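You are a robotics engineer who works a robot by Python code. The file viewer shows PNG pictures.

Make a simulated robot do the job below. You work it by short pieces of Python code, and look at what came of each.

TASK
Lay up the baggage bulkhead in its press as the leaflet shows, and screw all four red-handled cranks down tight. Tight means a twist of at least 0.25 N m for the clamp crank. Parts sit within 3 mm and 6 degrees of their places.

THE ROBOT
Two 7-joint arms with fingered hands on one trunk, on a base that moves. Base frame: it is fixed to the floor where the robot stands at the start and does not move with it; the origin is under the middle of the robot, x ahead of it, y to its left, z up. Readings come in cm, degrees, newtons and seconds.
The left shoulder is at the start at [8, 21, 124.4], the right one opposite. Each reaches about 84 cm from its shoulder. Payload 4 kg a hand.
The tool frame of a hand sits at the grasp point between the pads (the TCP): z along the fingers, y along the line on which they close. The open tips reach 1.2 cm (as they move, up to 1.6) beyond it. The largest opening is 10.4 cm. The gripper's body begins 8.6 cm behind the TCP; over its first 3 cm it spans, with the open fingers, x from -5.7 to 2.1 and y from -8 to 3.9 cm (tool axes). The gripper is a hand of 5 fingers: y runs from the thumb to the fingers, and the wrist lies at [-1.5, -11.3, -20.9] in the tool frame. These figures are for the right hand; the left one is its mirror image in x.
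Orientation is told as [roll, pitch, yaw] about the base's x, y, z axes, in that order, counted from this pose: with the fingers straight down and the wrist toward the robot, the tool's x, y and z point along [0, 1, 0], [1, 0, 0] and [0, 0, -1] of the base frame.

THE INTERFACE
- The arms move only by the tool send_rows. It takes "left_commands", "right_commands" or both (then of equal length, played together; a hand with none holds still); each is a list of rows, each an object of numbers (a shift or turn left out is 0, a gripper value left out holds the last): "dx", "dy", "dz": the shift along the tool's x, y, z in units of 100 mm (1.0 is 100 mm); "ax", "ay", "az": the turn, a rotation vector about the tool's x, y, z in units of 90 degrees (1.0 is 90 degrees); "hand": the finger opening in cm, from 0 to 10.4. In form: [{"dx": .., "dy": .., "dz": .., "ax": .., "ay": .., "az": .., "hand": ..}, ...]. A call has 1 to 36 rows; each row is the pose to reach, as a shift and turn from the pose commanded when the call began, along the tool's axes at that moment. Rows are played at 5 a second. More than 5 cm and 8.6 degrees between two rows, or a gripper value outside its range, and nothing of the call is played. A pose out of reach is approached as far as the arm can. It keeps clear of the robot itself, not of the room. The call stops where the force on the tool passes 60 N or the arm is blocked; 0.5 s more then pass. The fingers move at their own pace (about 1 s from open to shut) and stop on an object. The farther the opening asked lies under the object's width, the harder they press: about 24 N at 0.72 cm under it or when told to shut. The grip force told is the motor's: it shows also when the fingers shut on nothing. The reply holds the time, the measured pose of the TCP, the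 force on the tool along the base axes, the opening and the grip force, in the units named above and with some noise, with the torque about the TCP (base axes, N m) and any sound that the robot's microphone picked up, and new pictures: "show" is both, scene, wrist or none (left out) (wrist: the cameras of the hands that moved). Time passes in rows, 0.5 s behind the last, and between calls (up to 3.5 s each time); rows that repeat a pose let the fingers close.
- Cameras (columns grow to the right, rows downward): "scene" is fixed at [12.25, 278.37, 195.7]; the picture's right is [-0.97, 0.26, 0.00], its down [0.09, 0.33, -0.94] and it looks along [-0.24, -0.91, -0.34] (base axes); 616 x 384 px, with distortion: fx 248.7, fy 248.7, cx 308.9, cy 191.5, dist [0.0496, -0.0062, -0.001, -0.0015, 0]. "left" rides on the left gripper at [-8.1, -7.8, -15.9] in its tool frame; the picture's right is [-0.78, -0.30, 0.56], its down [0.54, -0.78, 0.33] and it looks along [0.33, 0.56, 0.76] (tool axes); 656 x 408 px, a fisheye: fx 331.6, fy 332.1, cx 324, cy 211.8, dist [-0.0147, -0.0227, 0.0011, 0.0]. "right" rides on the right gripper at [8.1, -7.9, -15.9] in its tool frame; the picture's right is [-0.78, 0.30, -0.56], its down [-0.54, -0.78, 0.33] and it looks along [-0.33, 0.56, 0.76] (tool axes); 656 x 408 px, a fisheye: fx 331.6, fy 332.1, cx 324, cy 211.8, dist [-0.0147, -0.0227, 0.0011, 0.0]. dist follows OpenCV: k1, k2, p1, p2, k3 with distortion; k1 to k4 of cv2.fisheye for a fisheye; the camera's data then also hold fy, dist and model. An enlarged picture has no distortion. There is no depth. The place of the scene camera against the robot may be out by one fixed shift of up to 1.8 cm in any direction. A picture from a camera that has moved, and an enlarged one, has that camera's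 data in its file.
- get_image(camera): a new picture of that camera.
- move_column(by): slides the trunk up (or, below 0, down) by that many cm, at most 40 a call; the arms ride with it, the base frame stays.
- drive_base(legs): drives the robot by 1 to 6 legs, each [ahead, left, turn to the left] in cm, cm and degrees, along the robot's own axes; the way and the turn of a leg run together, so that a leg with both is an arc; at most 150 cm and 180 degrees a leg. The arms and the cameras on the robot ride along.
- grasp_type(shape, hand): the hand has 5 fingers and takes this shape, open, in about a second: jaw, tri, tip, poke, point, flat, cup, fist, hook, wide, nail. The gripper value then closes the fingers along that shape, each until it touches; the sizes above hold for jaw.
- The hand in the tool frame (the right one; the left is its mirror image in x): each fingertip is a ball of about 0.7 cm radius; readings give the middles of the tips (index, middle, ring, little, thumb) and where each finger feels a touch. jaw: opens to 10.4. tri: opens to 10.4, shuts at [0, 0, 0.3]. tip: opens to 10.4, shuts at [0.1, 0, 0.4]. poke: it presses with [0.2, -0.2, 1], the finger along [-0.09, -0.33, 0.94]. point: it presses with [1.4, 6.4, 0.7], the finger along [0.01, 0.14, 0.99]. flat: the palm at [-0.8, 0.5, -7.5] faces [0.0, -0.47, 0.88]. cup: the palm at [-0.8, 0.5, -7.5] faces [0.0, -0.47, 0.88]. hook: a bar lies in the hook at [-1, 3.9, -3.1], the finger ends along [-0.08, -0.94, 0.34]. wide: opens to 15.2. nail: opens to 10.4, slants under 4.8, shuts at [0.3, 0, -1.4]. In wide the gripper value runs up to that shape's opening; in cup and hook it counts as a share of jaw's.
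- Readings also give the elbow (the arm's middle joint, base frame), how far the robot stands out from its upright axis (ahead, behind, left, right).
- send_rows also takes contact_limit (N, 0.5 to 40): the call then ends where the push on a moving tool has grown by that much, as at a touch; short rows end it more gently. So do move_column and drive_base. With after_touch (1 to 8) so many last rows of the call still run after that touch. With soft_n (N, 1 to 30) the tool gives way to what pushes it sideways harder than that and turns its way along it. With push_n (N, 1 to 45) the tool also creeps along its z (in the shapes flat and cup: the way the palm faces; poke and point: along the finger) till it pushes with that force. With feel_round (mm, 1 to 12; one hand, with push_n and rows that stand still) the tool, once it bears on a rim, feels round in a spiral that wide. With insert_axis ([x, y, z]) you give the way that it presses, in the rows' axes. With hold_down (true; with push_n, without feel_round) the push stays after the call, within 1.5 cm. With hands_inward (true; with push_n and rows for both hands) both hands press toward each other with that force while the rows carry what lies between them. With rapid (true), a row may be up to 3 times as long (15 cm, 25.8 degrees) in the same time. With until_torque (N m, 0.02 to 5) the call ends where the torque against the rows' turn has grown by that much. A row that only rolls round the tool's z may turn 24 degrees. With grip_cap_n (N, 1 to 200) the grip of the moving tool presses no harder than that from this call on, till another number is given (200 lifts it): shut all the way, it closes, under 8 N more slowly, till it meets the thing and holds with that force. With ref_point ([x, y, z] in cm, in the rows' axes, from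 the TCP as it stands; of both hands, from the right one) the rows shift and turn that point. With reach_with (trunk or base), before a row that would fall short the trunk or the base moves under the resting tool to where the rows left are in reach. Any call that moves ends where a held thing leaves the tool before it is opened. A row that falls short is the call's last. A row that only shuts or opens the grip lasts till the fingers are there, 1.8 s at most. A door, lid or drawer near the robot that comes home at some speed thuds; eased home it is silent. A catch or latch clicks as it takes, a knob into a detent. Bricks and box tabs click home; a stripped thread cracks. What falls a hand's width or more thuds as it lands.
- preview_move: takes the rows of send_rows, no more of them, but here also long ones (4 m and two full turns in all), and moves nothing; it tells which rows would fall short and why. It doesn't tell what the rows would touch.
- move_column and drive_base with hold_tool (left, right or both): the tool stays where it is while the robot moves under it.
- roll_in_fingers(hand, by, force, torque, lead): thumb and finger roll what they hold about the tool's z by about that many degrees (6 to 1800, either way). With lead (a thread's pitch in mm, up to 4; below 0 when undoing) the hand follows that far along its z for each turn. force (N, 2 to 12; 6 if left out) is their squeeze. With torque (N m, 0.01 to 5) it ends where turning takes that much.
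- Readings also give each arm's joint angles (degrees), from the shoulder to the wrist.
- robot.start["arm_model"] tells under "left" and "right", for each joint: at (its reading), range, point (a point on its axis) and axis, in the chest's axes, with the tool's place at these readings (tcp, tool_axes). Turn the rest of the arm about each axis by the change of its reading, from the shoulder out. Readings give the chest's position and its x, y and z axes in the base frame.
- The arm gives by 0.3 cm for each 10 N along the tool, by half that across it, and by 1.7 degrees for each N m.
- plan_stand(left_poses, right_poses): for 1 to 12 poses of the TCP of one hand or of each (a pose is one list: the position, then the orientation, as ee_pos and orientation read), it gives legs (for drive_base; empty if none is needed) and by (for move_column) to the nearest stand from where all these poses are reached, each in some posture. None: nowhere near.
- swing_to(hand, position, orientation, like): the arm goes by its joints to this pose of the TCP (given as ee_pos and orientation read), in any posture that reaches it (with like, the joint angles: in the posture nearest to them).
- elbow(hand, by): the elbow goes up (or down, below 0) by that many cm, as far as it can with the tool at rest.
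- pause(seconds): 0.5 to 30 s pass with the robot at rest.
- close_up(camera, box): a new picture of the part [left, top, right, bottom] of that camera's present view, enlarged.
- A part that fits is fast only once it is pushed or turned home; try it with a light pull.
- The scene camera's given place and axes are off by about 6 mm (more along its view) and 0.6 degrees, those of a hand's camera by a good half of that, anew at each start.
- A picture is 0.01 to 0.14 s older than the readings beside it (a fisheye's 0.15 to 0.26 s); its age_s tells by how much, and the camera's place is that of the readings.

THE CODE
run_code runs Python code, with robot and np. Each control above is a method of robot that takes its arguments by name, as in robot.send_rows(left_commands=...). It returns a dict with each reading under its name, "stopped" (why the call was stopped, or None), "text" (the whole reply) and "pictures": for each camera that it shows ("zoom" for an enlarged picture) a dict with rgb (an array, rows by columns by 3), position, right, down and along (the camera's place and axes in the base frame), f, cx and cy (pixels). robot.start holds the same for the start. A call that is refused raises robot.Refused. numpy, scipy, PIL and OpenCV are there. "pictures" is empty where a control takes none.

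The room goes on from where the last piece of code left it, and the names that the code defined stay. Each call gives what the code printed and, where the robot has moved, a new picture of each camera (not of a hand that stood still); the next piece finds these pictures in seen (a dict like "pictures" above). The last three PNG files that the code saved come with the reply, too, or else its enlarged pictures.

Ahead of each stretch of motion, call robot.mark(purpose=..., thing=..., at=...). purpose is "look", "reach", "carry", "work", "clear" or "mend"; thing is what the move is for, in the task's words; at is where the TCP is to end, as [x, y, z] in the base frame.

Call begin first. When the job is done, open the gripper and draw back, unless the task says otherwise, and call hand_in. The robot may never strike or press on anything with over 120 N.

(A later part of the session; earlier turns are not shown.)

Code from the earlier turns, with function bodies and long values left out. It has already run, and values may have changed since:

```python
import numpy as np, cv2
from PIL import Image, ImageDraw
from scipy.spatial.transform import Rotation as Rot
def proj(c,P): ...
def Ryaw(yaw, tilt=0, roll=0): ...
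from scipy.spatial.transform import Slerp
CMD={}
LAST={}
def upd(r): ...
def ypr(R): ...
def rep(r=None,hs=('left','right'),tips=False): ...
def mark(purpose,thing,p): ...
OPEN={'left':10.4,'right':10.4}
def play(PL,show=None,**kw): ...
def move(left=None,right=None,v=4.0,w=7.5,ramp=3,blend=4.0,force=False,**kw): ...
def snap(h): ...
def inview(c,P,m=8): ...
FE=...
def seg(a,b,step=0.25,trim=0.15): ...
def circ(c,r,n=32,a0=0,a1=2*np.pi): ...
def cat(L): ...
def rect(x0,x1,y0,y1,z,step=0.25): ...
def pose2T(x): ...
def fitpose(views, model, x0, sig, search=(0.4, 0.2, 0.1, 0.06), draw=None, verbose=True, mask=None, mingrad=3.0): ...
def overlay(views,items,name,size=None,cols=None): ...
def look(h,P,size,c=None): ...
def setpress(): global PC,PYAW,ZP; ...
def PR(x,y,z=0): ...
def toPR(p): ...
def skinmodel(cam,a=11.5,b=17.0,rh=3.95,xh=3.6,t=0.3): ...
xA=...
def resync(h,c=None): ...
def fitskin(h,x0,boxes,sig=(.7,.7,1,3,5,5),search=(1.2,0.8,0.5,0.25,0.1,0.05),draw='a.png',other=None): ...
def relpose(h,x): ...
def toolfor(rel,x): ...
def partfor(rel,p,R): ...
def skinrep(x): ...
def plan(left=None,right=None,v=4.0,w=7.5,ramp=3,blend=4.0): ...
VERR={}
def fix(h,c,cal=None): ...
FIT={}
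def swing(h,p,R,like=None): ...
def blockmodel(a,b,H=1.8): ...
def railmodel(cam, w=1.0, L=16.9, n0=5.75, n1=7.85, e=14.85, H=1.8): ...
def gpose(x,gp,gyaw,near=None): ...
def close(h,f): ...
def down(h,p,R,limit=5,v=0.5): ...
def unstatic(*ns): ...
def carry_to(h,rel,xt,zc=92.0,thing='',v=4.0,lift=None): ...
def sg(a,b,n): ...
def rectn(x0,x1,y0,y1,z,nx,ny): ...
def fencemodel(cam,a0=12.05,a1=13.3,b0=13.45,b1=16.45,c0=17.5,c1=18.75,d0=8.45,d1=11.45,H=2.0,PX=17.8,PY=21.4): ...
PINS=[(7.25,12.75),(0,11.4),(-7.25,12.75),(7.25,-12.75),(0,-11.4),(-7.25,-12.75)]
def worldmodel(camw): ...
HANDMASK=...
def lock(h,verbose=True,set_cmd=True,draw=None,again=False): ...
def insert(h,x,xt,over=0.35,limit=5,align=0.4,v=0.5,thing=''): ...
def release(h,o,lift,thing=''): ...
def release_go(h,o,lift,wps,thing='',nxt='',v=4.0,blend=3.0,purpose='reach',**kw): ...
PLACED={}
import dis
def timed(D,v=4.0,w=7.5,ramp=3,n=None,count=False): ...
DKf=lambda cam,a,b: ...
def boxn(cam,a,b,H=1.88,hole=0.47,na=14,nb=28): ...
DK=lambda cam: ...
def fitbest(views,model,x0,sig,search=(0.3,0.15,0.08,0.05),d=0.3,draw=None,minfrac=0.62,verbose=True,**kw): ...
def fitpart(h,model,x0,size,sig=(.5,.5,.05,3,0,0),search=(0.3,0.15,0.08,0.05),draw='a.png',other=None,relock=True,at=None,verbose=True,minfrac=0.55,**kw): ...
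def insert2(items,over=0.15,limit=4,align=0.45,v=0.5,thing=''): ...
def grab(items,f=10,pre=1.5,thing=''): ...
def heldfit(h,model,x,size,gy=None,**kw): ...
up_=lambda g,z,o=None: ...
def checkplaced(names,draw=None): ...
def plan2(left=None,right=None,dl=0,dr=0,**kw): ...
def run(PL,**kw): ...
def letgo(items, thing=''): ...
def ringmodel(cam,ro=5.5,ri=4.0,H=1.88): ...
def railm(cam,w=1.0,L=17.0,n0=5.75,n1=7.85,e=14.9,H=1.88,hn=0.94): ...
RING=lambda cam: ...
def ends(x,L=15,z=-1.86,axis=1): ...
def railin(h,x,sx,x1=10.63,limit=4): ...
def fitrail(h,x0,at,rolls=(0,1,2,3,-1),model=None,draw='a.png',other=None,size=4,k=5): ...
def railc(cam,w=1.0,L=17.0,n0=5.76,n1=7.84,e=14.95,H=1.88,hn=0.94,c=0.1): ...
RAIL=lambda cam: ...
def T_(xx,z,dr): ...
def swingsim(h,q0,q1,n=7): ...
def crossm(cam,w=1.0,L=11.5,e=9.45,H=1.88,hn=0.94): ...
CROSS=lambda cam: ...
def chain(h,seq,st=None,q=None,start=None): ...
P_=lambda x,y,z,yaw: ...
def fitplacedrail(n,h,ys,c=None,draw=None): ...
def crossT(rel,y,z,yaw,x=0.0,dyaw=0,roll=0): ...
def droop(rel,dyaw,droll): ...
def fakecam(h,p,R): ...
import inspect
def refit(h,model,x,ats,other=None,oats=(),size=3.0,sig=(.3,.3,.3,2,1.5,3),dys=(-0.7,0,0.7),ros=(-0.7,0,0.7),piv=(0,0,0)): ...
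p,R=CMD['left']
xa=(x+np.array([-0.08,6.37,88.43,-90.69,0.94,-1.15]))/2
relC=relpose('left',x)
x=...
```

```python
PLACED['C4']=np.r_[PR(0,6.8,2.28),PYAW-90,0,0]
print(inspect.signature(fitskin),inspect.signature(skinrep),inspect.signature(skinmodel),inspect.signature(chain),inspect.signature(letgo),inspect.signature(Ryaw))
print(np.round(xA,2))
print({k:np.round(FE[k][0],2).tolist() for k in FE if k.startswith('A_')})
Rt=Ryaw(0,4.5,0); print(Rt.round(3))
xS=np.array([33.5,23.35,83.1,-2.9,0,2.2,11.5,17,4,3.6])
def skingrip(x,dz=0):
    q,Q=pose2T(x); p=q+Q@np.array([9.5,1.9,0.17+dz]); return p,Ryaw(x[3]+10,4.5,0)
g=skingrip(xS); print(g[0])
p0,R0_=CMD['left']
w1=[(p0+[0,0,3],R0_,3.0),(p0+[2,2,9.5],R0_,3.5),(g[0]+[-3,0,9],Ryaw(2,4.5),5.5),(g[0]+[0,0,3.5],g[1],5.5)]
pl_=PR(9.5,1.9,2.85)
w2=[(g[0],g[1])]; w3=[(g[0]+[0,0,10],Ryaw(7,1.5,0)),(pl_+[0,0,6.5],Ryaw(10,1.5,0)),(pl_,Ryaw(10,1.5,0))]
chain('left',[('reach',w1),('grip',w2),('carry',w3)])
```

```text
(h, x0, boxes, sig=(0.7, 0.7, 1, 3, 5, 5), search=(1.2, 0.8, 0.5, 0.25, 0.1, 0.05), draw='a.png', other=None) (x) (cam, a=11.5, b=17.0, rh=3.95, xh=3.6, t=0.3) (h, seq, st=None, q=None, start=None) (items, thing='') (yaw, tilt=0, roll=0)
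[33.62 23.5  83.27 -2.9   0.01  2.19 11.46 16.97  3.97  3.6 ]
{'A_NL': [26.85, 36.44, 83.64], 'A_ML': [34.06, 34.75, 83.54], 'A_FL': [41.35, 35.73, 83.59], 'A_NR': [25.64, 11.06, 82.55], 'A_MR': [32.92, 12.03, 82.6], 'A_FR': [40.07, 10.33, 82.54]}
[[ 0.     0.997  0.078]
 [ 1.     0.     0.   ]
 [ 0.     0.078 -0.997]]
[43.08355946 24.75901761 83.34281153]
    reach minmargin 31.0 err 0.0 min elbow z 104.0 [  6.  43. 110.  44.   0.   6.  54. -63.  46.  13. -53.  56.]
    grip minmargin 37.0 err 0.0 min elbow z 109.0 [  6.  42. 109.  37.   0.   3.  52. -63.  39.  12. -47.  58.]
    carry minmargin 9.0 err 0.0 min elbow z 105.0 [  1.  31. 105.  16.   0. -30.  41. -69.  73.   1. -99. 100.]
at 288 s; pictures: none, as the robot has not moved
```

```python
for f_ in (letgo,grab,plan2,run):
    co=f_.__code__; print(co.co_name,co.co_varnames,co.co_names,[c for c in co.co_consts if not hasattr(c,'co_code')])
import io,contextlib
b=io.StringIO()
with contextlib.redirect_stdout(b): dis.dis(letgo)
print(' '.join(l.split()[-1] for l in b.getvalue().split('\n') if l.strip()))
```

```text
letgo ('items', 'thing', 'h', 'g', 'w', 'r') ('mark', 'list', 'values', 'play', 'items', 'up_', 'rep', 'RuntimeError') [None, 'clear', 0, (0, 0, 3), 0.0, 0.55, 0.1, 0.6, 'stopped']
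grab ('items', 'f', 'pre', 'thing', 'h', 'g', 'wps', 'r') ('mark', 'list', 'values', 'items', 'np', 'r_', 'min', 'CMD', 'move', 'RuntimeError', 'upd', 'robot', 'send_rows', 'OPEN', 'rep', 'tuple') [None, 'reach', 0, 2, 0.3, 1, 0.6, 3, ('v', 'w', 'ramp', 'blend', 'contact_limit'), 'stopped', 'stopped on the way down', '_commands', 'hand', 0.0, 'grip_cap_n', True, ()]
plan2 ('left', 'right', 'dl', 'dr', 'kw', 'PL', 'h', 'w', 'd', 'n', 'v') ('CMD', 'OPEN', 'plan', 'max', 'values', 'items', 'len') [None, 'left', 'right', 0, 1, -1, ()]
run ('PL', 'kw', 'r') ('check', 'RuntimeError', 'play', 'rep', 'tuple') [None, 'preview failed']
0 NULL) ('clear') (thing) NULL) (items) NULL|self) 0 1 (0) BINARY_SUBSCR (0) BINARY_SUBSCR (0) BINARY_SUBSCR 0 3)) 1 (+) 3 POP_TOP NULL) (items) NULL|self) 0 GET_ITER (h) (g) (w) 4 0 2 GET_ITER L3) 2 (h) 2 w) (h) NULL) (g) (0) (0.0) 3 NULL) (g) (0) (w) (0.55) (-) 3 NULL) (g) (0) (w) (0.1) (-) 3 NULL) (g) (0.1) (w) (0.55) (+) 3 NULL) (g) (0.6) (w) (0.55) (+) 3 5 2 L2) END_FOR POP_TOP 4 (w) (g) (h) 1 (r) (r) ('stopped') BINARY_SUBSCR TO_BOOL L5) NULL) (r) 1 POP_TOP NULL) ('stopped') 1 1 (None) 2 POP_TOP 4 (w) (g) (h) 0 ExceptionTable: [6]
at 288 s; pictures: none, as the robot has not moved
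```

```python
letgo({'left':(CMD['left'],2.0)},'cross piece')
p0,R0_=CMD['left']
xS[2]=83.05; g=skingrip(xS)
w1=[(p0+[0,0,3],R0_,2.55),(p0+[3,2,8.5],Ryaw(-84,1,0),3.0),(g[0]+[-3,0,8.5],Ryaw(2,4.5),5.4),(g[0]+[0,0,3.2],g[1],5.4)]
mark('reach','top skin',g[0])
move(left=w1,v=4.0,w=7.5,ramp=3,blend=3.0)
rep(None,('left',),True)
```

```text
> left joints allow a turn about the tool's z of: [70.0, -50.0]
t 293.8 stand [-25.08  17.97  -0.3  128.23]
left p [43.22 25.08 86.35] ypr [7.3 4.6 0.1] | meas-cmd [ 0.13  0.32 -0.14] [ 0.1 -0.1  0.2]
    F [-1.  -0.1  0.2] T [ 0.01 -0.03  0.01] open 5.26 grip 0.1 tri elbow [  6.  43. 109.] q [  6.  53. -62.  46.  12. -53.  56.]
t 293.8 stand [-25.08  17.97  -0.3  128.23]
left p [43.22 25.08 86.35] ypr [7.3 4.6 0.1] | meas-cmd [ 0.13  0.32 -0.14] [ 0.1 -0.1  0.2]
    F [-1.  -0.1  0.2] T [ 0.01 -0.03  0.01] open 5.26 grip 0.1 tri elbow [  6.  43. 109.] q [  6.  53. -62.  46.  12. -53.  56.]
    tips [[-0.93, 3.34, 0.41], [0.84, 3.4, 0.38], [2.48, -0.68, -5.57], [3.53, -0.74, -6.22], [0.06, -3.54, 0.26]]
at 294 s; pictures: scene, left
```

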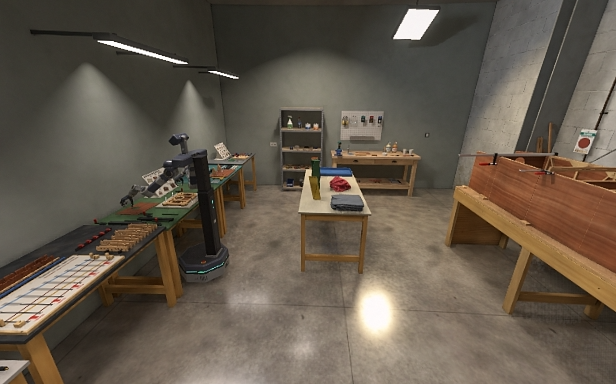

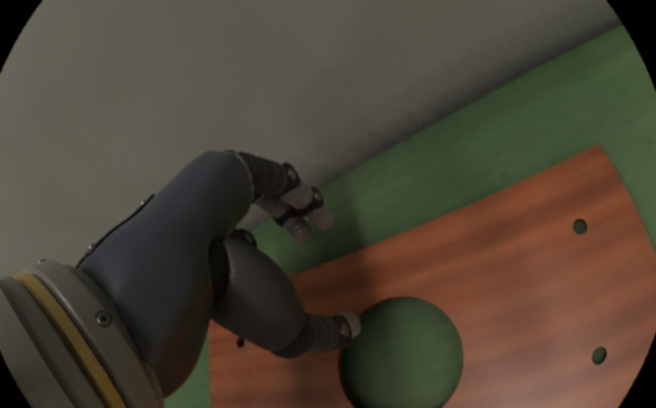

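```python
def SKIN(cam,t=0.37):
    L=[rect(-11.5,11.5,-17,17,0,0.5),circ([3.6,0,0],4.0,72)]+[circ([*p,0],0.48,16) for p in PINS]
    if cam[0]<-13: L.append(seg([-11.5,-17,-t],[-11.5,17,-t],0.5))
    if cam[1]<-19: L.append(seg([-11.5,-17,-t],[11.5,-17,-t],0.5))
    if cam[1]>19: L.append(seg([-11.5,17,-t],[11.5,17,-t],0.5))
    return cat(L)
def handfree(h,c,P):
    uv=proj(c,P); m=HANDMASK if h=='right' else HANDMASK*[-1,1]+[648,0]
    return cv2.pointPolygonTest(m.astype(np.float32),(float(uv[0]),float(uv[1])),False)<0
SAT=[(7.25,-12.75,0),(0,-11.4,0),(-7.25,-12.75,0),(7.25,12.75,0),(0,11.4,0),(-7.25,12.75,0),(3.6,-2,0),(11,-5,0),(11,-16,0),(11,16,0),(-11,-16,0),(-11,16,0)]
def skinviews(h,x,size=2.6,ats=SAT):
    c=snap(h); q,Q=pose2T(x); c0=fix(h,c); vs=[]
    for a in ats:
        P=q+Q@np.array(a,float)
        if inview(c0,P,6) and np.hypot(*(proj(c0,P)-[324,212]))<335 and handfree(h,c0,P): vs.append(look(h,P,size*(1.6 if a[0]==3.6 else 1),c))
    return vs
VERR.pop('left',None); resync('left')
xS=xS[:6].copy(); xS[:2]+=[0.1,0.2]
vs=skinviews('left',xS); print(len(vs))
xS=fitpose(vs,SKIN,xS,(.6,.6,.3,2,1,1),search=(0.6,0.3,0.15,0.08,0.05),draw='a.png')
cr=lock('right',verbose=False)
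Image.fromarray(cr['rgb']).resize((1312,816),Image.BICUBIC).save('b.png')
```

```text
left cam-cmd [ 0.04  0.14 -0.25] [ 0.11 -0.18  0.15] cam-meas [-0.09 -0.18 -0.1 ]
5
fit [33.57, 23.36, 82.88, -2.81, 0.17, 2.29] inliers [(26, 26), (33, 33), (53, 53), (11, 11), (28, 28)]
at 294 s; pictures: a.png, b.png
```

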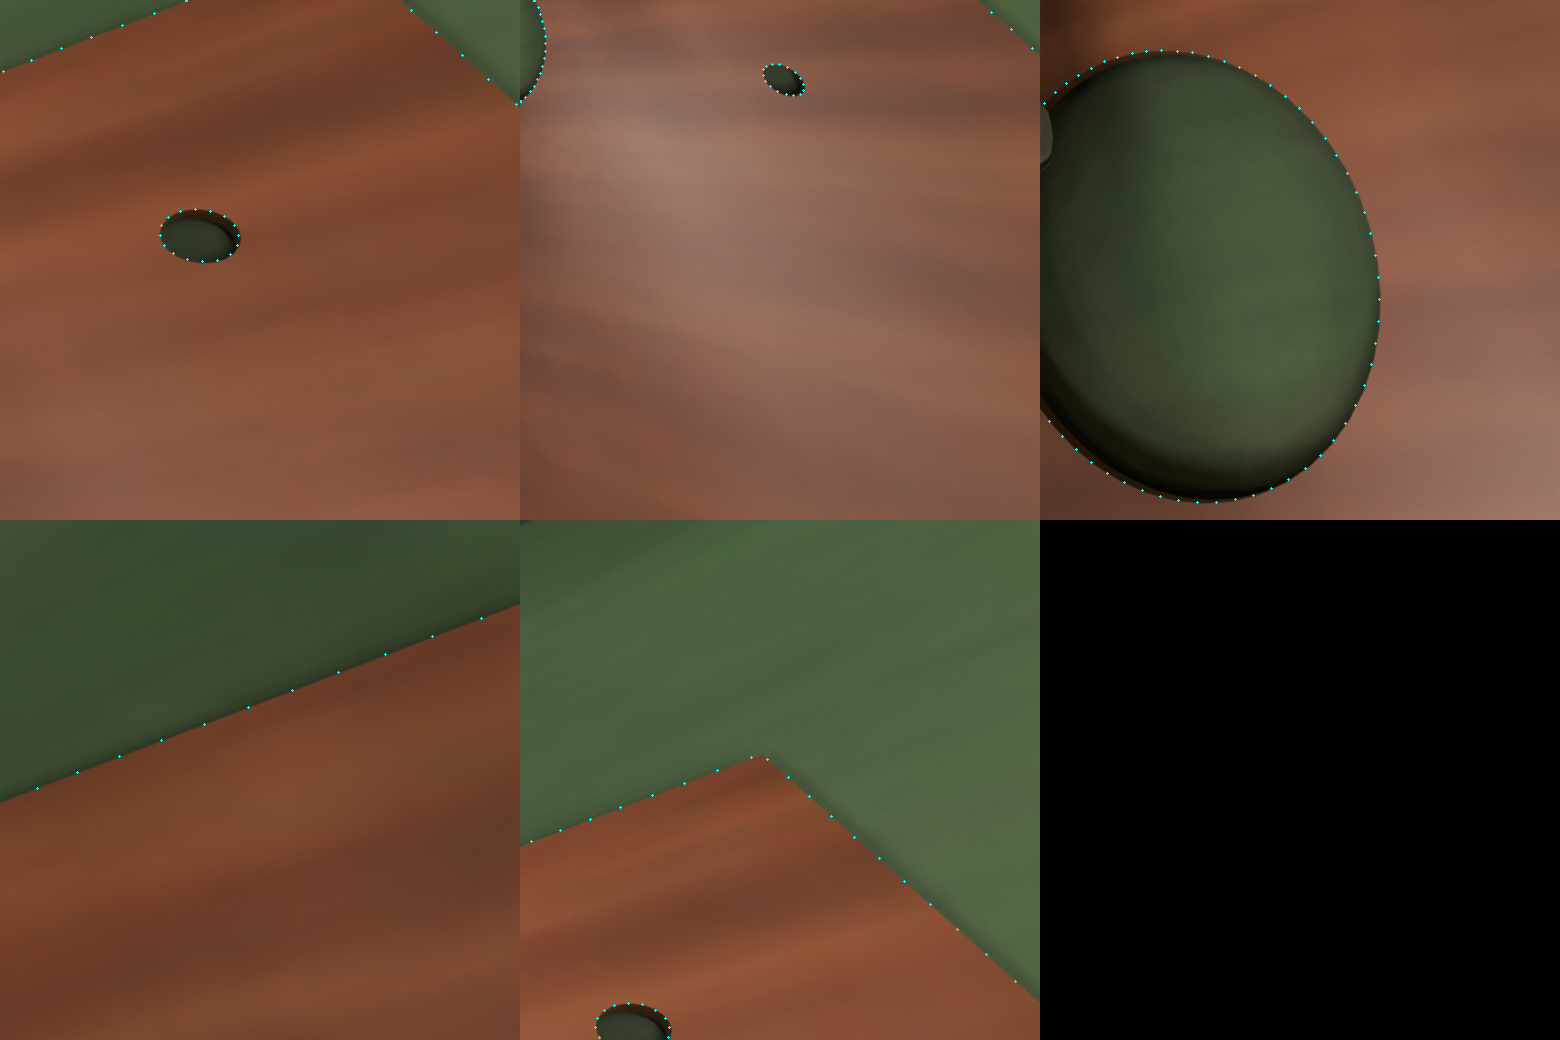

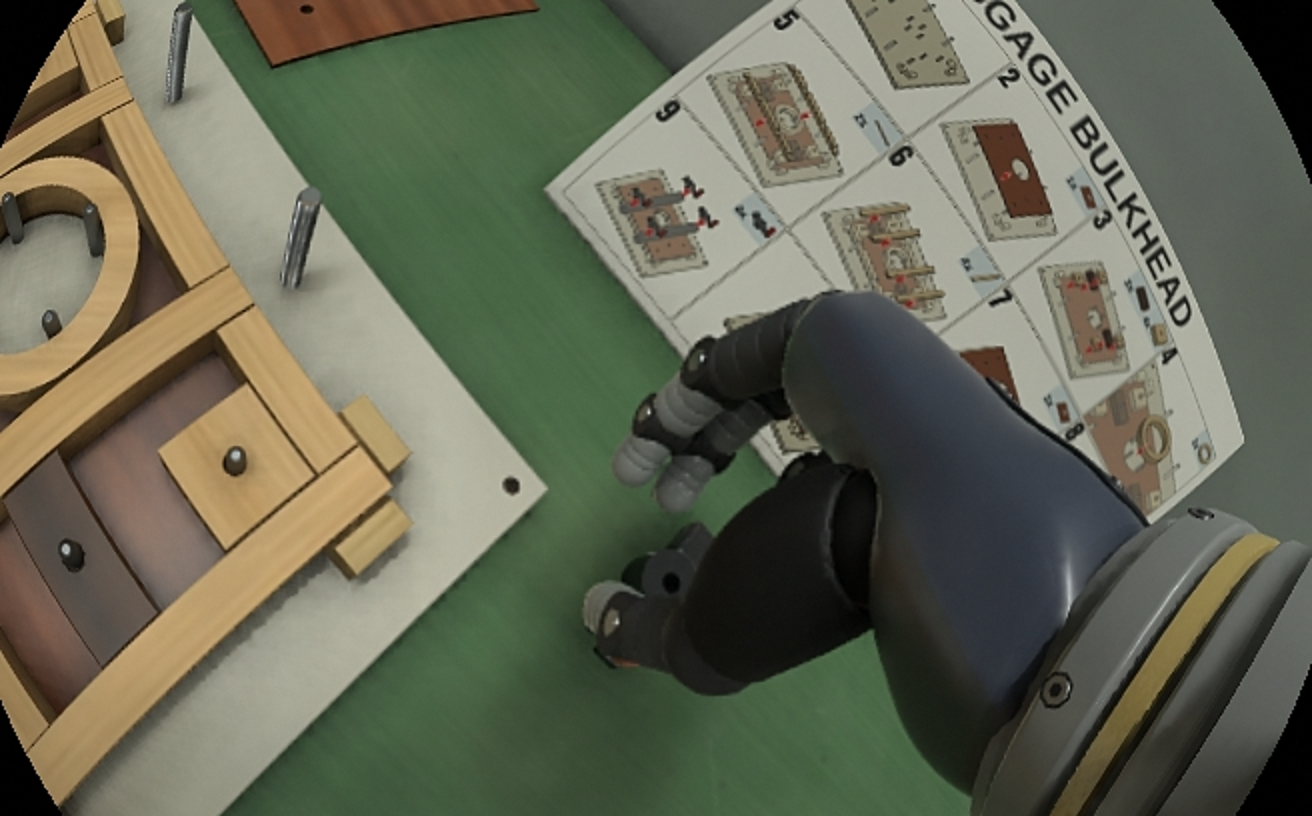

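```python
g=skingrip(xS); print(g[0],ypr(g[1]))
unstatic('A_NR','A_MR','A_FR','A_NL','A_ML','A_FL')
mark('reach','top skin',g[0])
r=move(left=[(g[0]+[0,0,1.6],g[1]),(g[0],g[1])],v=0.6,w=2,ramp=3,blend=0.5,contact_limit=2.5)
VERR.pop('left',None); resync('left')
vs=skinviews('left',xS); x=fitpose(vs,SKIN,xS,(.6,.6,.3,2,1,1),search=(0.3,0.15,0.08,0.05))
rel=relpose('left',x); print(rel[0])
c=snap('left'); p,R=CMD['left']
v1=look('left',p+R@[0,-3.3,0.3],2.2,c); v2=look('left',p+R@[0,3.3,0.3],2.2,c)
overlay([v1,v2],[(SKIN,x)],'a.png')
```

```text
[43.15216916 24.78664026 83.10062315] [7.19 4.5  0.  ]
STOPPED: stopped in row 9 (left hand): the force on the tool changed by as much as was asked; the commanded pose now lies on the row's line, as far along as the tool got
  > left joints allow a turn about the tool's z of: [70.0, -40.0]
  > stopped in row 9 (left hand): the force on the tool changed by as much as was asked; the commanded pose now lies on the row's line, as far along as the tool got
t 296.1 stand [-25.08  17.97  -0.3  128.22]
left p [43.21 24.88 83.6 ] ypr [ 7.1  4.1 -0.4] | meas-cmd [0. 0. 0.] [0. 0. 0.]
    F [-0.3  0.2  0. ] T [0.   0.03 0.  ] open 5.36 grip 0.1 tri elbow [  6.  42. 109.] q [  3.  52. -62.  40.  12. -48.  56.]
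left cam-cmd [ 0.11 -0.14 -0.1 ] [0.12 0.04 0.14] cam-meas [ 0.11 -0.14 -0.1 ]
fit [33.7, 23.32, 83.08, -2.85, 0.21, 2.33] inliers [(27, 27), (25, 25), (44, 44), (12, 12), (36, 36)]
[9.53531419 1.90567782 0.37872436]
at 296 s; pictures: scene, left, a.png
```

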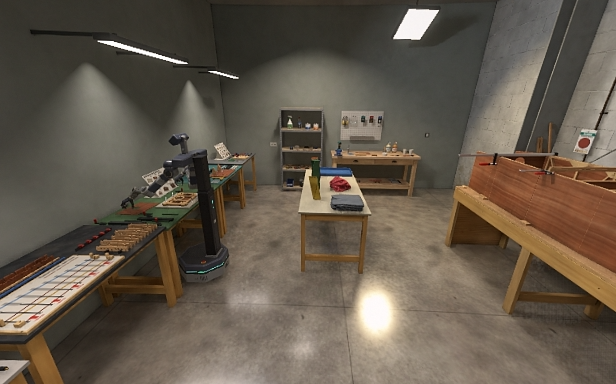

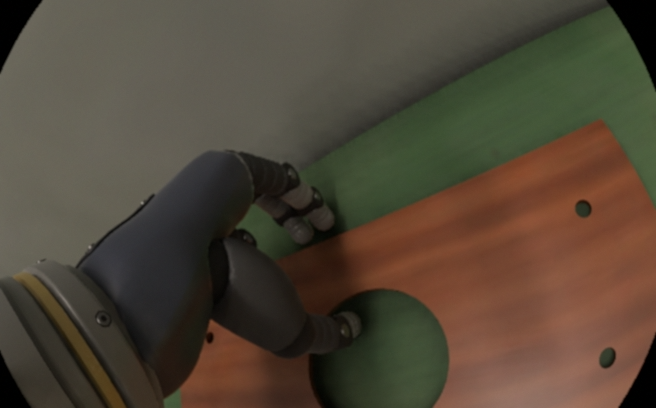

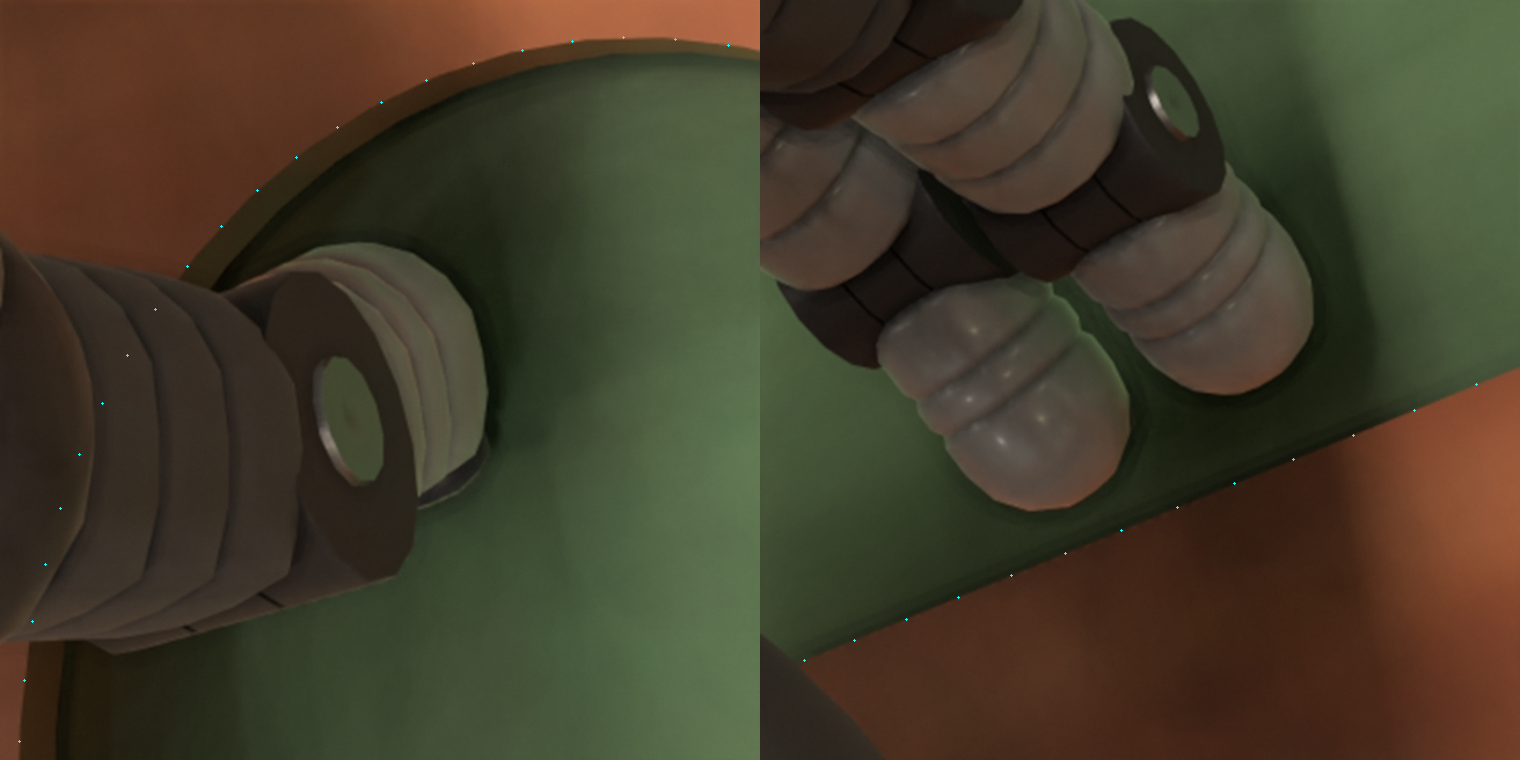

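```python
xS=x; g=skingrip(xS)
tgt=(g[0]+g[1]@np.array([0,0.12,0]),g[1])
r=move(left=[tgt],v=0.12,w=0.5,ramp=0,contact_limit=8)
VERR.pop('left',None); resync('left')
vs=skinviews('left',xS); x=fitpose(vs,SKIN,xS,(.6,.6,.3,2,1,1),search=(0.3,0.15,0.08,0.05))
rel=relpose('left',x); print(rel[0])
def tipsrel(h,x):
    q,Q=pose2T(x); p,R=CMD[h]; T=np.array(LAST[h+'_fingertips'])[[0,1,4]]
    return ((T@R.T+p-q)@Q).round(2)
print(tipsrel('left',x), LAST['left_fingertips'])
```

```text
> left_touch: [-, -, -, -, [-0.39, -3.96, 1.21]]
  > left joints allow a turn about the tool's z of: [40.0, -40.0]
t 297.0 stand [-25.08  17.97  -0.3  128.29]
left p [43.32 24.7  83.46] ypr [7.  4.4 0.3] | meas-cmd [-0.07 -0.06  0.16] [ 0.3  0.1 -0.1]
    F [-0.5 -0.1  5.5] T [ 0.01  0.17 -0.02] open 5.4 grip 0.1 tri elbow [  6.  42. 110.] q [  3.  52. -62.  39.  11. -48.  57.]
left cam-cmd [-0.2   0.01  0.11] [ 0.24  0.08 -0.04] cam-meas [-0.13  0.07 -0.05]
fit [33.48, 23.39, 83.0, -2.84, 0.36, 2.53] inliers [(31, 31), (29, 29), (41, 41), (11, 11), (31, 31)]
[9.63500642 1.87501397 0.39490315]
[[13.11  1.54  0.28]
 [12.86  3.29  0.24]
 [ 6.09  1.17 -0.18]] [[-0.93, 3.34, 0.41], [0.84, 3.4, 0.38], [2.48, -0.68, -5.57], [3.53, -0.74, -6.22], [-0.06, -3.65, 0.3]]
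at 297 s; pictures: scene, 1778_zoom.png, 1779_zoom.png, 1780_zoom.png
```

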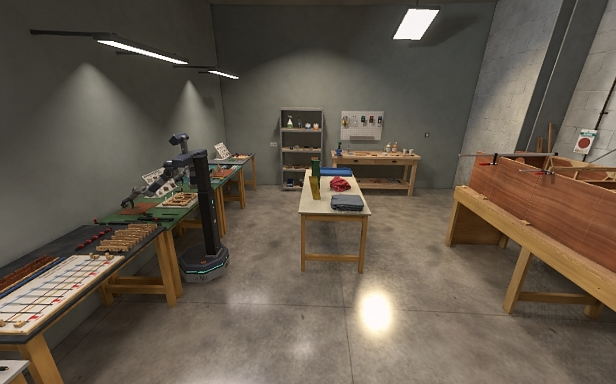

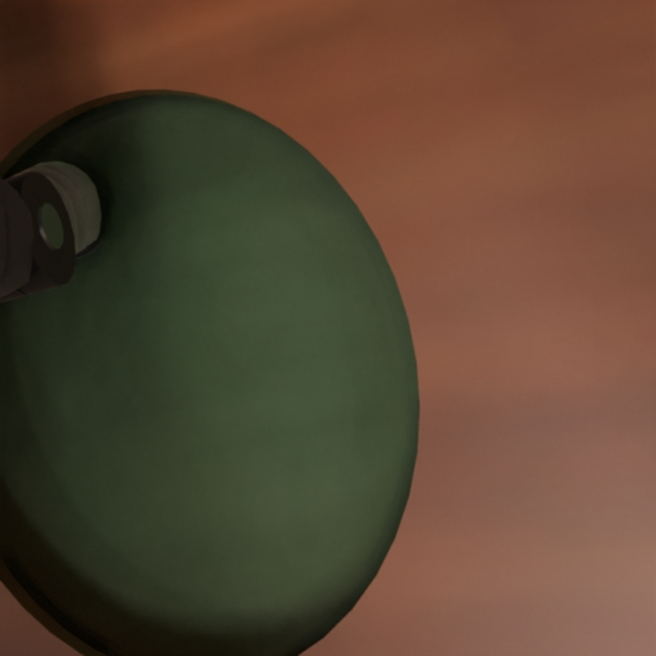

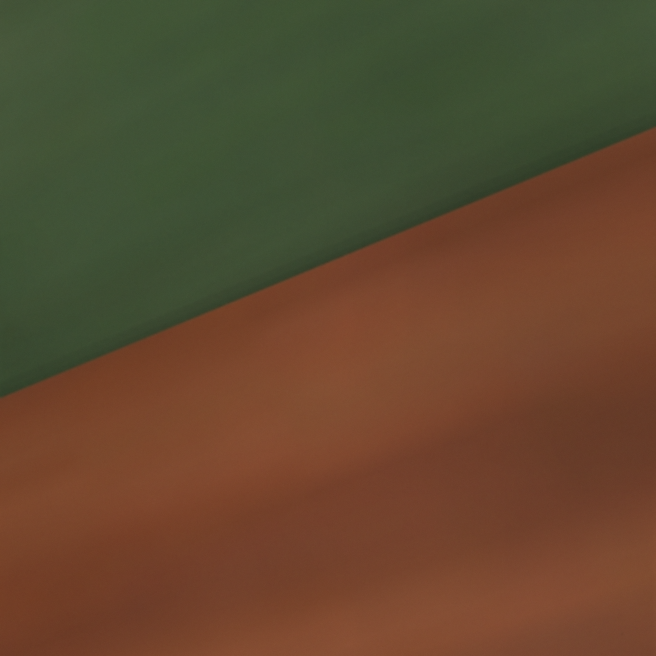

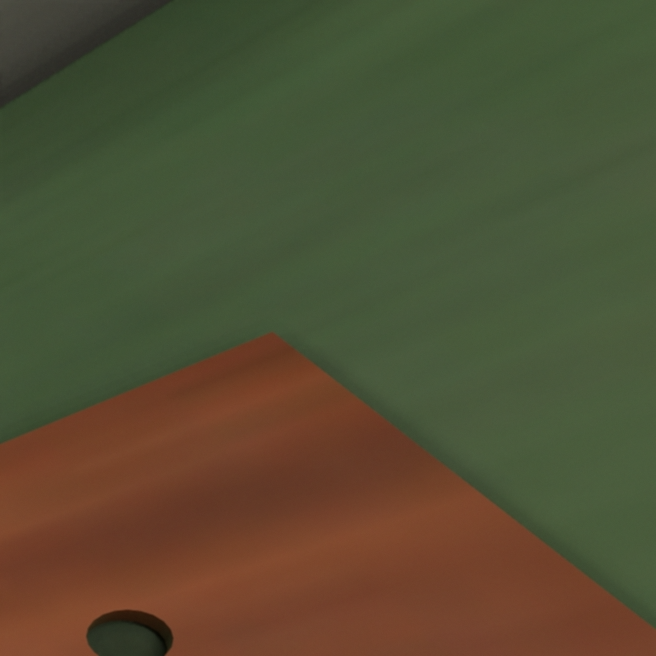

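```python
xS=x; p,R=CMD['left']; nail=np.array([-0.39,-3.96,1.21]); Pn=p+R@nail
R2=Ryaw(xS[3]+10,2.2,0); p2=Pn-R2@nail+[0,0,0.12]
r=play({'left':[((p+p2)/2,Slerp([0,1],Rot.from_matrix([R,R2]))(0.5).as_matrix(),5.4),(p2,R2,5.4)]}); rep(r,('left',),True)
r=close('left',6)
VERR.pop('left',None); resync('left')
vs=skinviews('left',xS); x=fitpose(vs,SKIN,xS,(.6,.6,.3,2,1,1),search=(0.6,0.3,0.15,0.08,0.05))
rel=relpose('left',x); print(rel[0]); print(tipsrel('left',x))
c=snap('left'); p,R=CMD['left']
v1=look('left',p+R@[0,-2.8,0.3],2.2,c); v2=look('left',p+R@[0,2.8,0.3],2.2,c)
overlay([v1,v2],[(SKIN,x)],'a.png')
```

```text
> left_touch: [-, -, -, -, [-0.43, -3.89, 1.18]]
  > left joints allow a turn about the tool's z of: [60.0, -30.0]
t 297.9 stand [-25.08  17.97  -0.3  128.29]
left p [43.25 24.8  83.33] ypr [6.9 2.4 0.1] | meas-cmd [ 0.    0.02 -0.05] [ 0.1 -0.2 -0.3]
    F [-1.3 -0.5  1.7] T [-0.01  0.07 -0.05] open 5.31 grip 0.1 tri elbow [  6.  41. 110.] q [  2.  53. -61.  37.  14. -48.  54.]
    tips [[-0.93, 3.34, 0.41], [0.84, 3.4, 0.38], [2.48, -0.68, -5.57], [3.53, -0.74, -6.22], [-0.01, -3.49, 0.29]]
  > left_mean force: [-0.71, 0.24, 2.42]
  > left_touch: [[-0.86, 1.61, 0.41], [1.11, 1.89, 0.42], -, -, [-0.09, -2.77, 0.82]]
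  > right_mean force: [0.36, 0.18, 0.07]
  > left joints allow a turn about the tool's z of: [60.0, -30.0]
t 299.2 stand [-25.08  17.97  -0.3  128.34]
left p [43.3  24.79 83.33] ypr [6.9 2.4 0. ] | meas-cmd [ 0.04  0.01 -0.05] [ 0.  -0.2 -0.3]
    F [-0.2 -1.8  2.5] T [-0.03  0.11  0.02] open 3.68 grip 6.1 tri elbow [  6.  41. 110.] q [  2.  53. -61.  37.  14. -48.  54.]
    tips [[-0.93, 2.24, 0.39], [0.92, 2.51, 0.38], [2.48, -0.68, -5.57], [3.63, -0.91, -6.33], [0.0, -2.92, 0.25]]
left cam-cmd [ 0.01 -0.12 -0.03] [ 0.04 -0.22 -0.14] cam-meas [-0.03 -0.13  0.02]
fit [33.38, 23.17, 83.03, -2.37, 0.26, 2.22] inliers [(26, 26), (27, 27), (16, 28), (39, 43), (11, 11), (36, 36)]
[9.81026867 1.91120528 0.28511578]
[[12.19  1.35  0.02]
 [12.15  3.22 -0.03]
 [ 6.94  1.42 -0.08]]
at 299 s; pictures: scene, left, a.png
```

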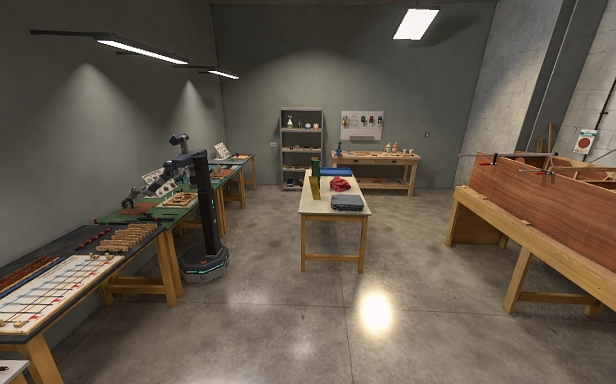

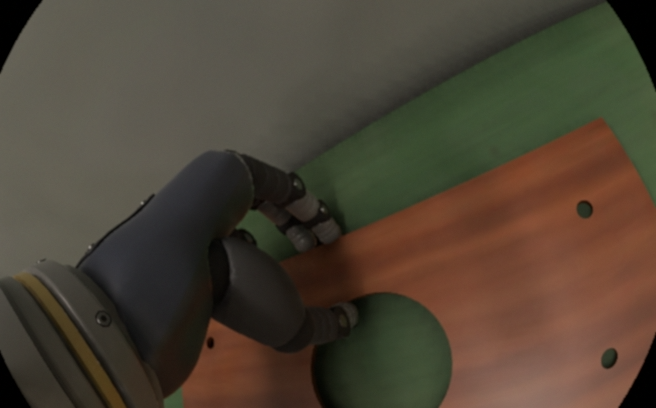

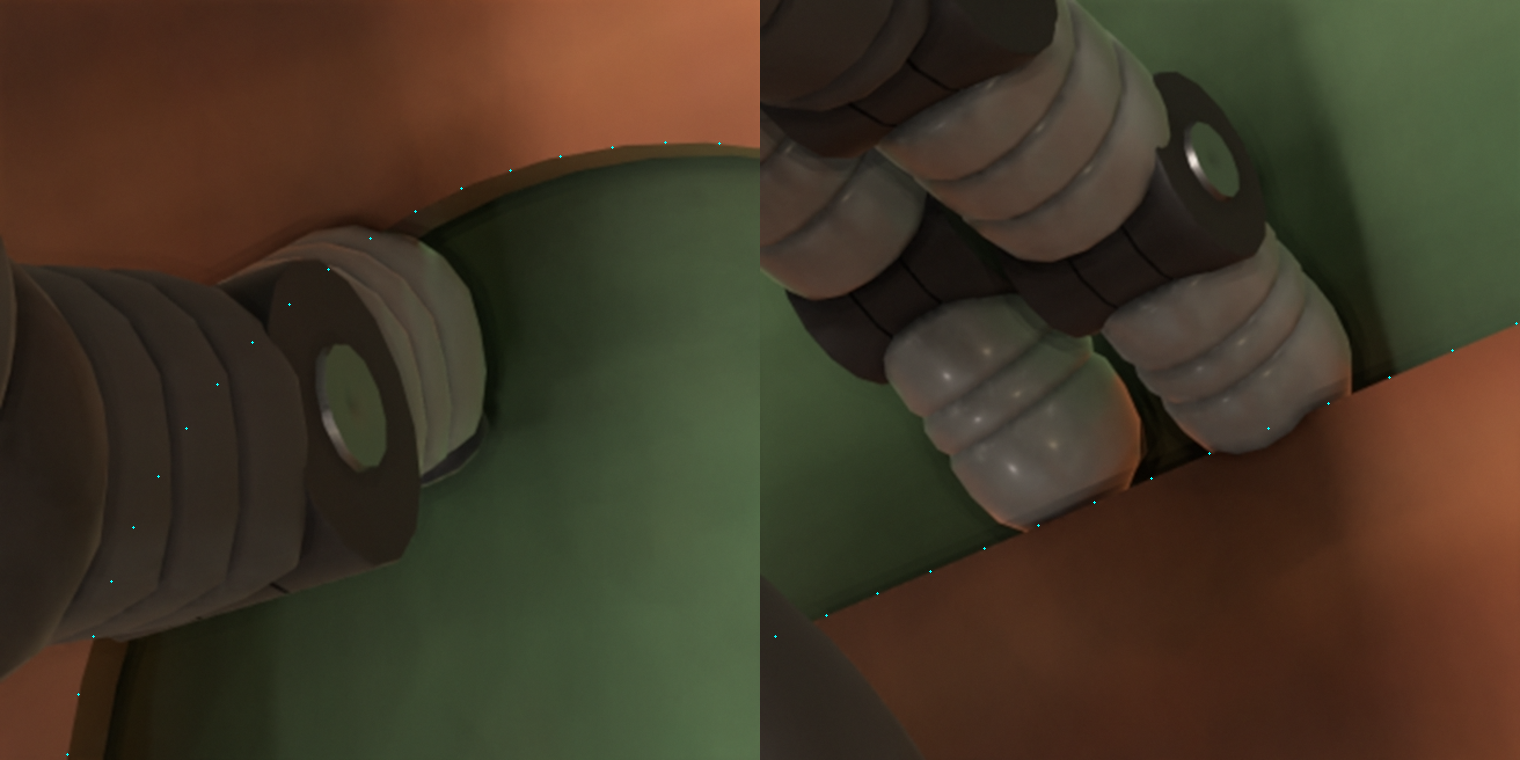

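```python
xS=x; relS=relpose('left',xS); relS0=relS
mark('carry','top skin',PR(9.8,1.9,2.9))
t=toolfor(relS,np.r_[xS[:2],xS[2]+2.4,xS[3],1.5,0.5]); print(t[0],ypr(t[1]))
PL=plan(left=[(t[0],t[1],0.0)],v=0.8,w=1.2,ramp=2)
PL['left']=[(CMD['left'][0],CMD['left'][1],0.0)]*2+PL['left']; print(len(PL['left']))
OPEN['left']=0.01
r=play(PL,grip_cap_n=18); rep(r,('left',),True); OPEN['left']=0.0
VERR.pop('left',None); resync('left')
def skinfit(x0,hs=('left',),draw='a.png',starts=((0,0,0),),sig=(.6,.6,.6,3,4,4)):
    vs=sum([skinviews(h,x0) for h in hs],[]); res=[]; q,Q=pose2T(x0); piv=np.array([9.5,2,0])
    for d in starts:
        x1=np.array(x0,float); x1[3:6]+=d; q1,Q1=pose2T(x1); x1[:3]+=(q+Q@piv)-(q1+Q1@piv)
        xx=fitpose(vs,SKIN,x1,sig,search=(0.8,0.4,0.2,0.1,0.05),verbose=False); res.append((sum(a for a,b in FIT['inl']),xx,FIT['inl']))
    res.sort(key=lambda t:-t[0])
    for t in res[:2]: print(t[0],t[1].round(2),t[2])
    if draw: overlay(vs,[(SKIN,res[0][1])],draw,size=None if len(vs)<=6 else 390,cols=None if len(vs)<=6 else 4)
    return res[0][1]
x=skinfit(partfor(relS,*CMD['left']),starts=[(0,0,0),(0,-3,0),(0,-3,2),(0,-3,-2),(0,-6,0)])
relS=relpose('left',x); print(relS[0]); print(tipsrel('left',x))
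print('turn in hand',np.degrees(Rot.from_matrix(relS0[1]@relS[1].T).as_rotvec()).round(2))
```

```text
[43.26602609 24.66637979 85.4785974 ] [ 7.09  0.92 -1.48]
8
  > left_touch: [[-0.77, 1.59, 0.38], [1.03, 1.86, 0.44], -, -, [0.07, -2.3, 0.3]]
  > left joints allow a turn about the tool's z of: [60.0, -40.0]
t 301.0 stand [-25.08  17.97  -0.3  128.34]
left p [43.61 24.94 85.4 ] ypr [ 7.1  1.1 -1.8] | meas-cmd [ 0.35  0.28 -0.08] [-0.3 -0.2  0. ]
    F [-0.3  0.  -1.4] T [ 0.02 -0.14  0.02] open 3.14 grip 17.8 tri elbow [  6.  42. 110.] q [  4.  54. -59.  41.  17. -51.  51.]
    tips [[-0.79, 1.96, 0.45], [0.91, 2.36, 0.42], [2.51, -0.51, -6.45], [3.68, -0.48, -7.14], [0.02, -2.65, 0.29]]
left cam-cmd [ 0.21  0.15 -0.12] [-0.13 -0.34 -0.13] cam-meas [-0.14 -0.13 -0.05]
166 [33.55 23.27 84.71 -1.51 -1.98  1.85] [(31, 31), (30, 30), (16, 28), (42, 45), (12, 12), (35, 35)]
166 [33.55 23.27 84.71 -1.51 -1.98  1.85] [(31, 31), (30, 30), (16, 28), (42, 45), (12, 12), (35, 35)]
[9.90109138 1.81716221 0.2453332 ]
[[11.95  1.3  -0.19]
 [12.1   3.04 -0.27]
 [ 7.27  1.43  0.  ]]
turn in hand [ 1.47 -3.12  1.05]
at 301 s; pictures: scene, left, a.png
```

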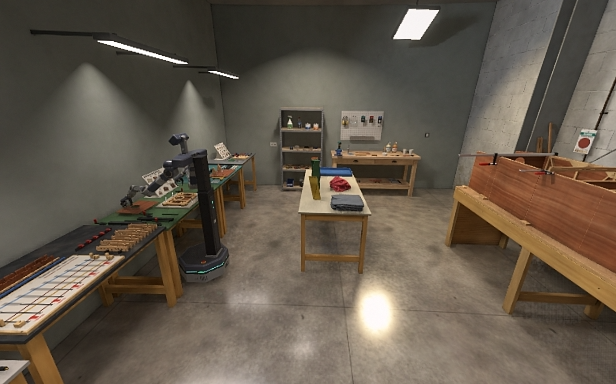

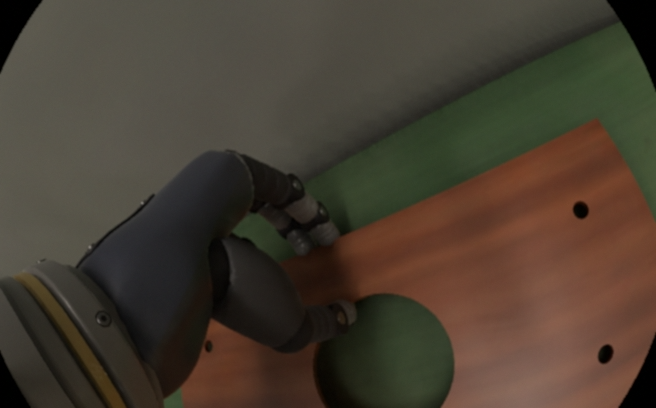

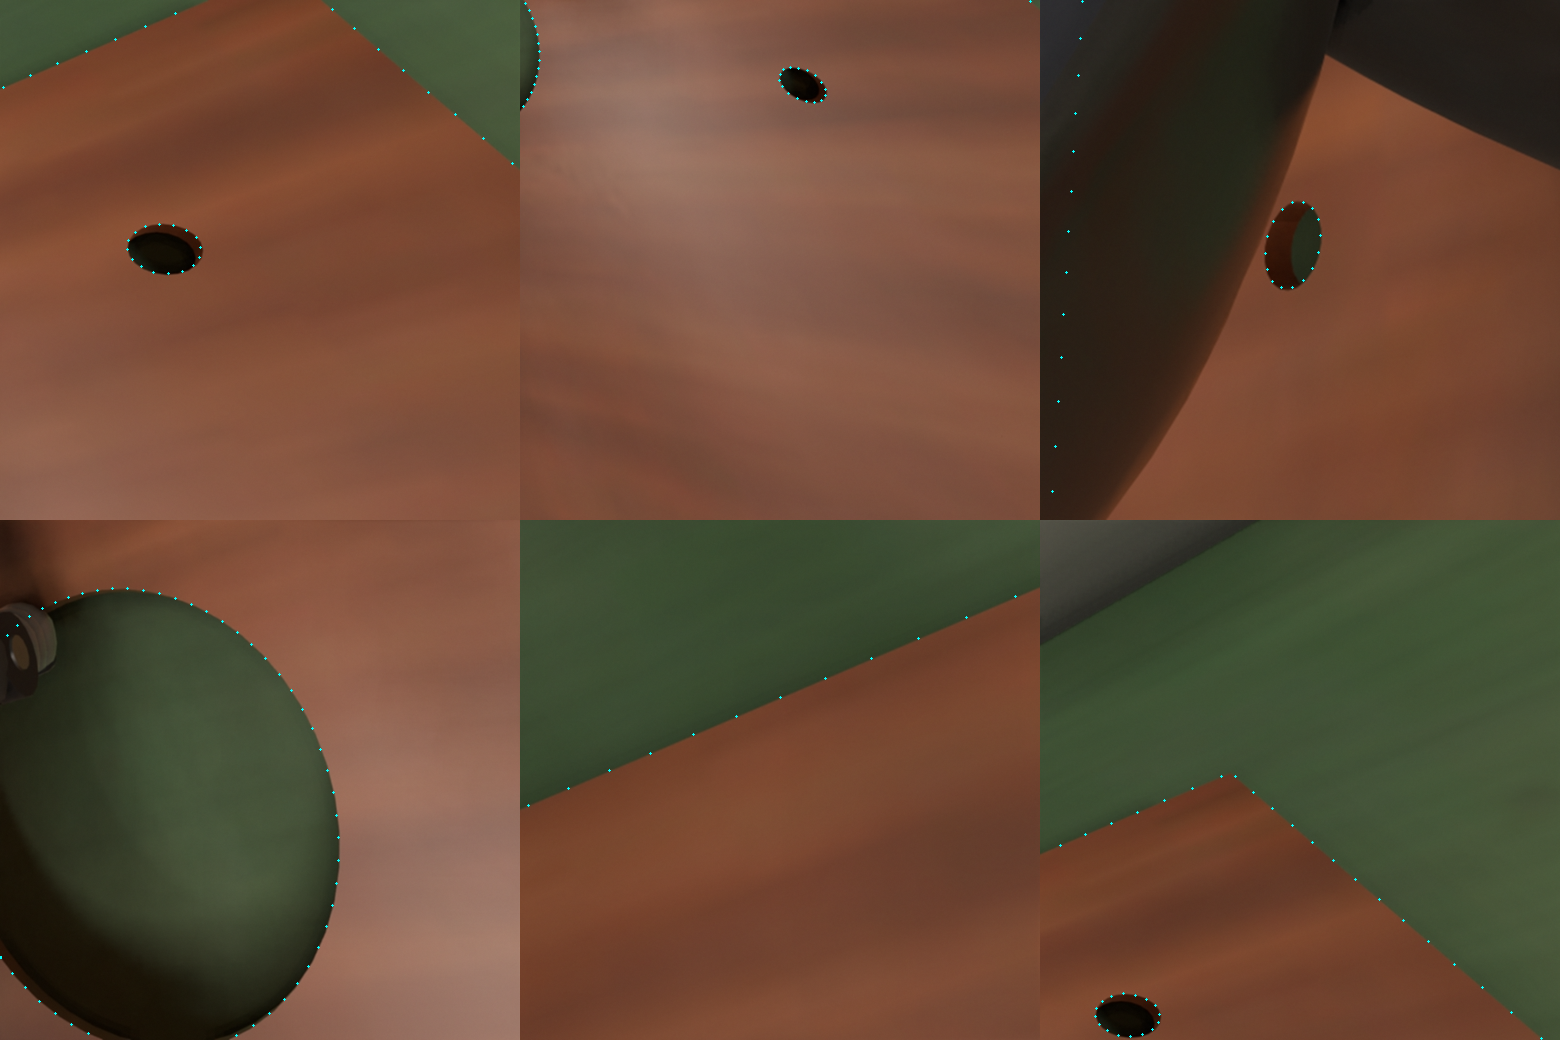

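```python
c=snap('left'); p,R=CMD['left']
v1=look('left',p+R@[0,-2.4,0.3],1.6,c); v2=look('left',p+R@[0,2.2,0.3],1.8,c); xa=x.copy(); rel1=relS
r=upd(robot.pause(seconds=1.5)); rep(r,('left',),True)
VERR.pop('left',None); resync('left')
x=skinfit(partfor(relS,*CMD['left']),draw=None,starts=[(0,0,0),(0,-2,0)])
relS=relpose('left',x); print(relS[0]); print(tipsrel('left',x))
print('turn in hand',np.degrees(Rot.from_matrix(rel1[1]@relS[1].T).as_rotvec()).round(2))
c=snap('left'); p,R=CMD['left']
v3=look('left',p+R@[0,-2.4,0.3],1.6,c); v4=look('left',p+R@[0,2.2,0.3],1.8,c)
overlay([v1,v2,v3,v4],[],'a.png')
```

```text
> left_mean force: [-0.16, 0.09, -1.47]
  > left_touch: [[-0.85, 1.62, 0.4], [1.05, 1.95, 0.43], -, -, [0.07, -2.36, 0.32]]
  > right_mean force: [-0.17, 0.05, -0.21]
t 302.5 stand [-25.08  17.97  -0.3  128.34]
left p [43.49 24.82 85.32] ypr [ 7.   1.2 -1.7] | meas-cmd [ 0.01  0.   -0.03] [-0.  0.  0.]
    F [ 0.7  0.1 -2.5] T [ 0.03 -0.17  0.  ] open 3.14 grip 18.1 tri elbow [  6.  43. 110.] q [  4.  54. -59.  41.  17. -51.  51.]
    tips [[-0.79, 1.96, 0.45], [0.91, 2.36, 0.42], [2.51, -0.51, -6.45], [3.68, -0.48, -7.14], [0.02, -2.65, 0.29]]
left cam-cmd [-0.09 -0.04 -0.05] [-0.13  0.06  0.15] cam-meas [-0.1  -0.05 -0.01]
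156 [33.45 23.21 84.67 -1.42 -1.98  1.72] [(27, 27), (31, 31), (16, 29), (39, 42), (12, 12), (31, 31)]
156 [33.45 23.21 84.67 -1.42 -1.98  1.72] [(27, 27), (31, 31), (16, 29), (39, 42), (12, 12), (31, 31)]
[9.90260615 1.81787425 0.24697602]
[[11.95  1.3  -0.19]
 [12.1   3.04 -0.27]
 [ 7.28  1.43  0.  ]]
turn in hand [-0.01 -0.06 -0.05]
at 303 s; pictures: scene, a.png
```

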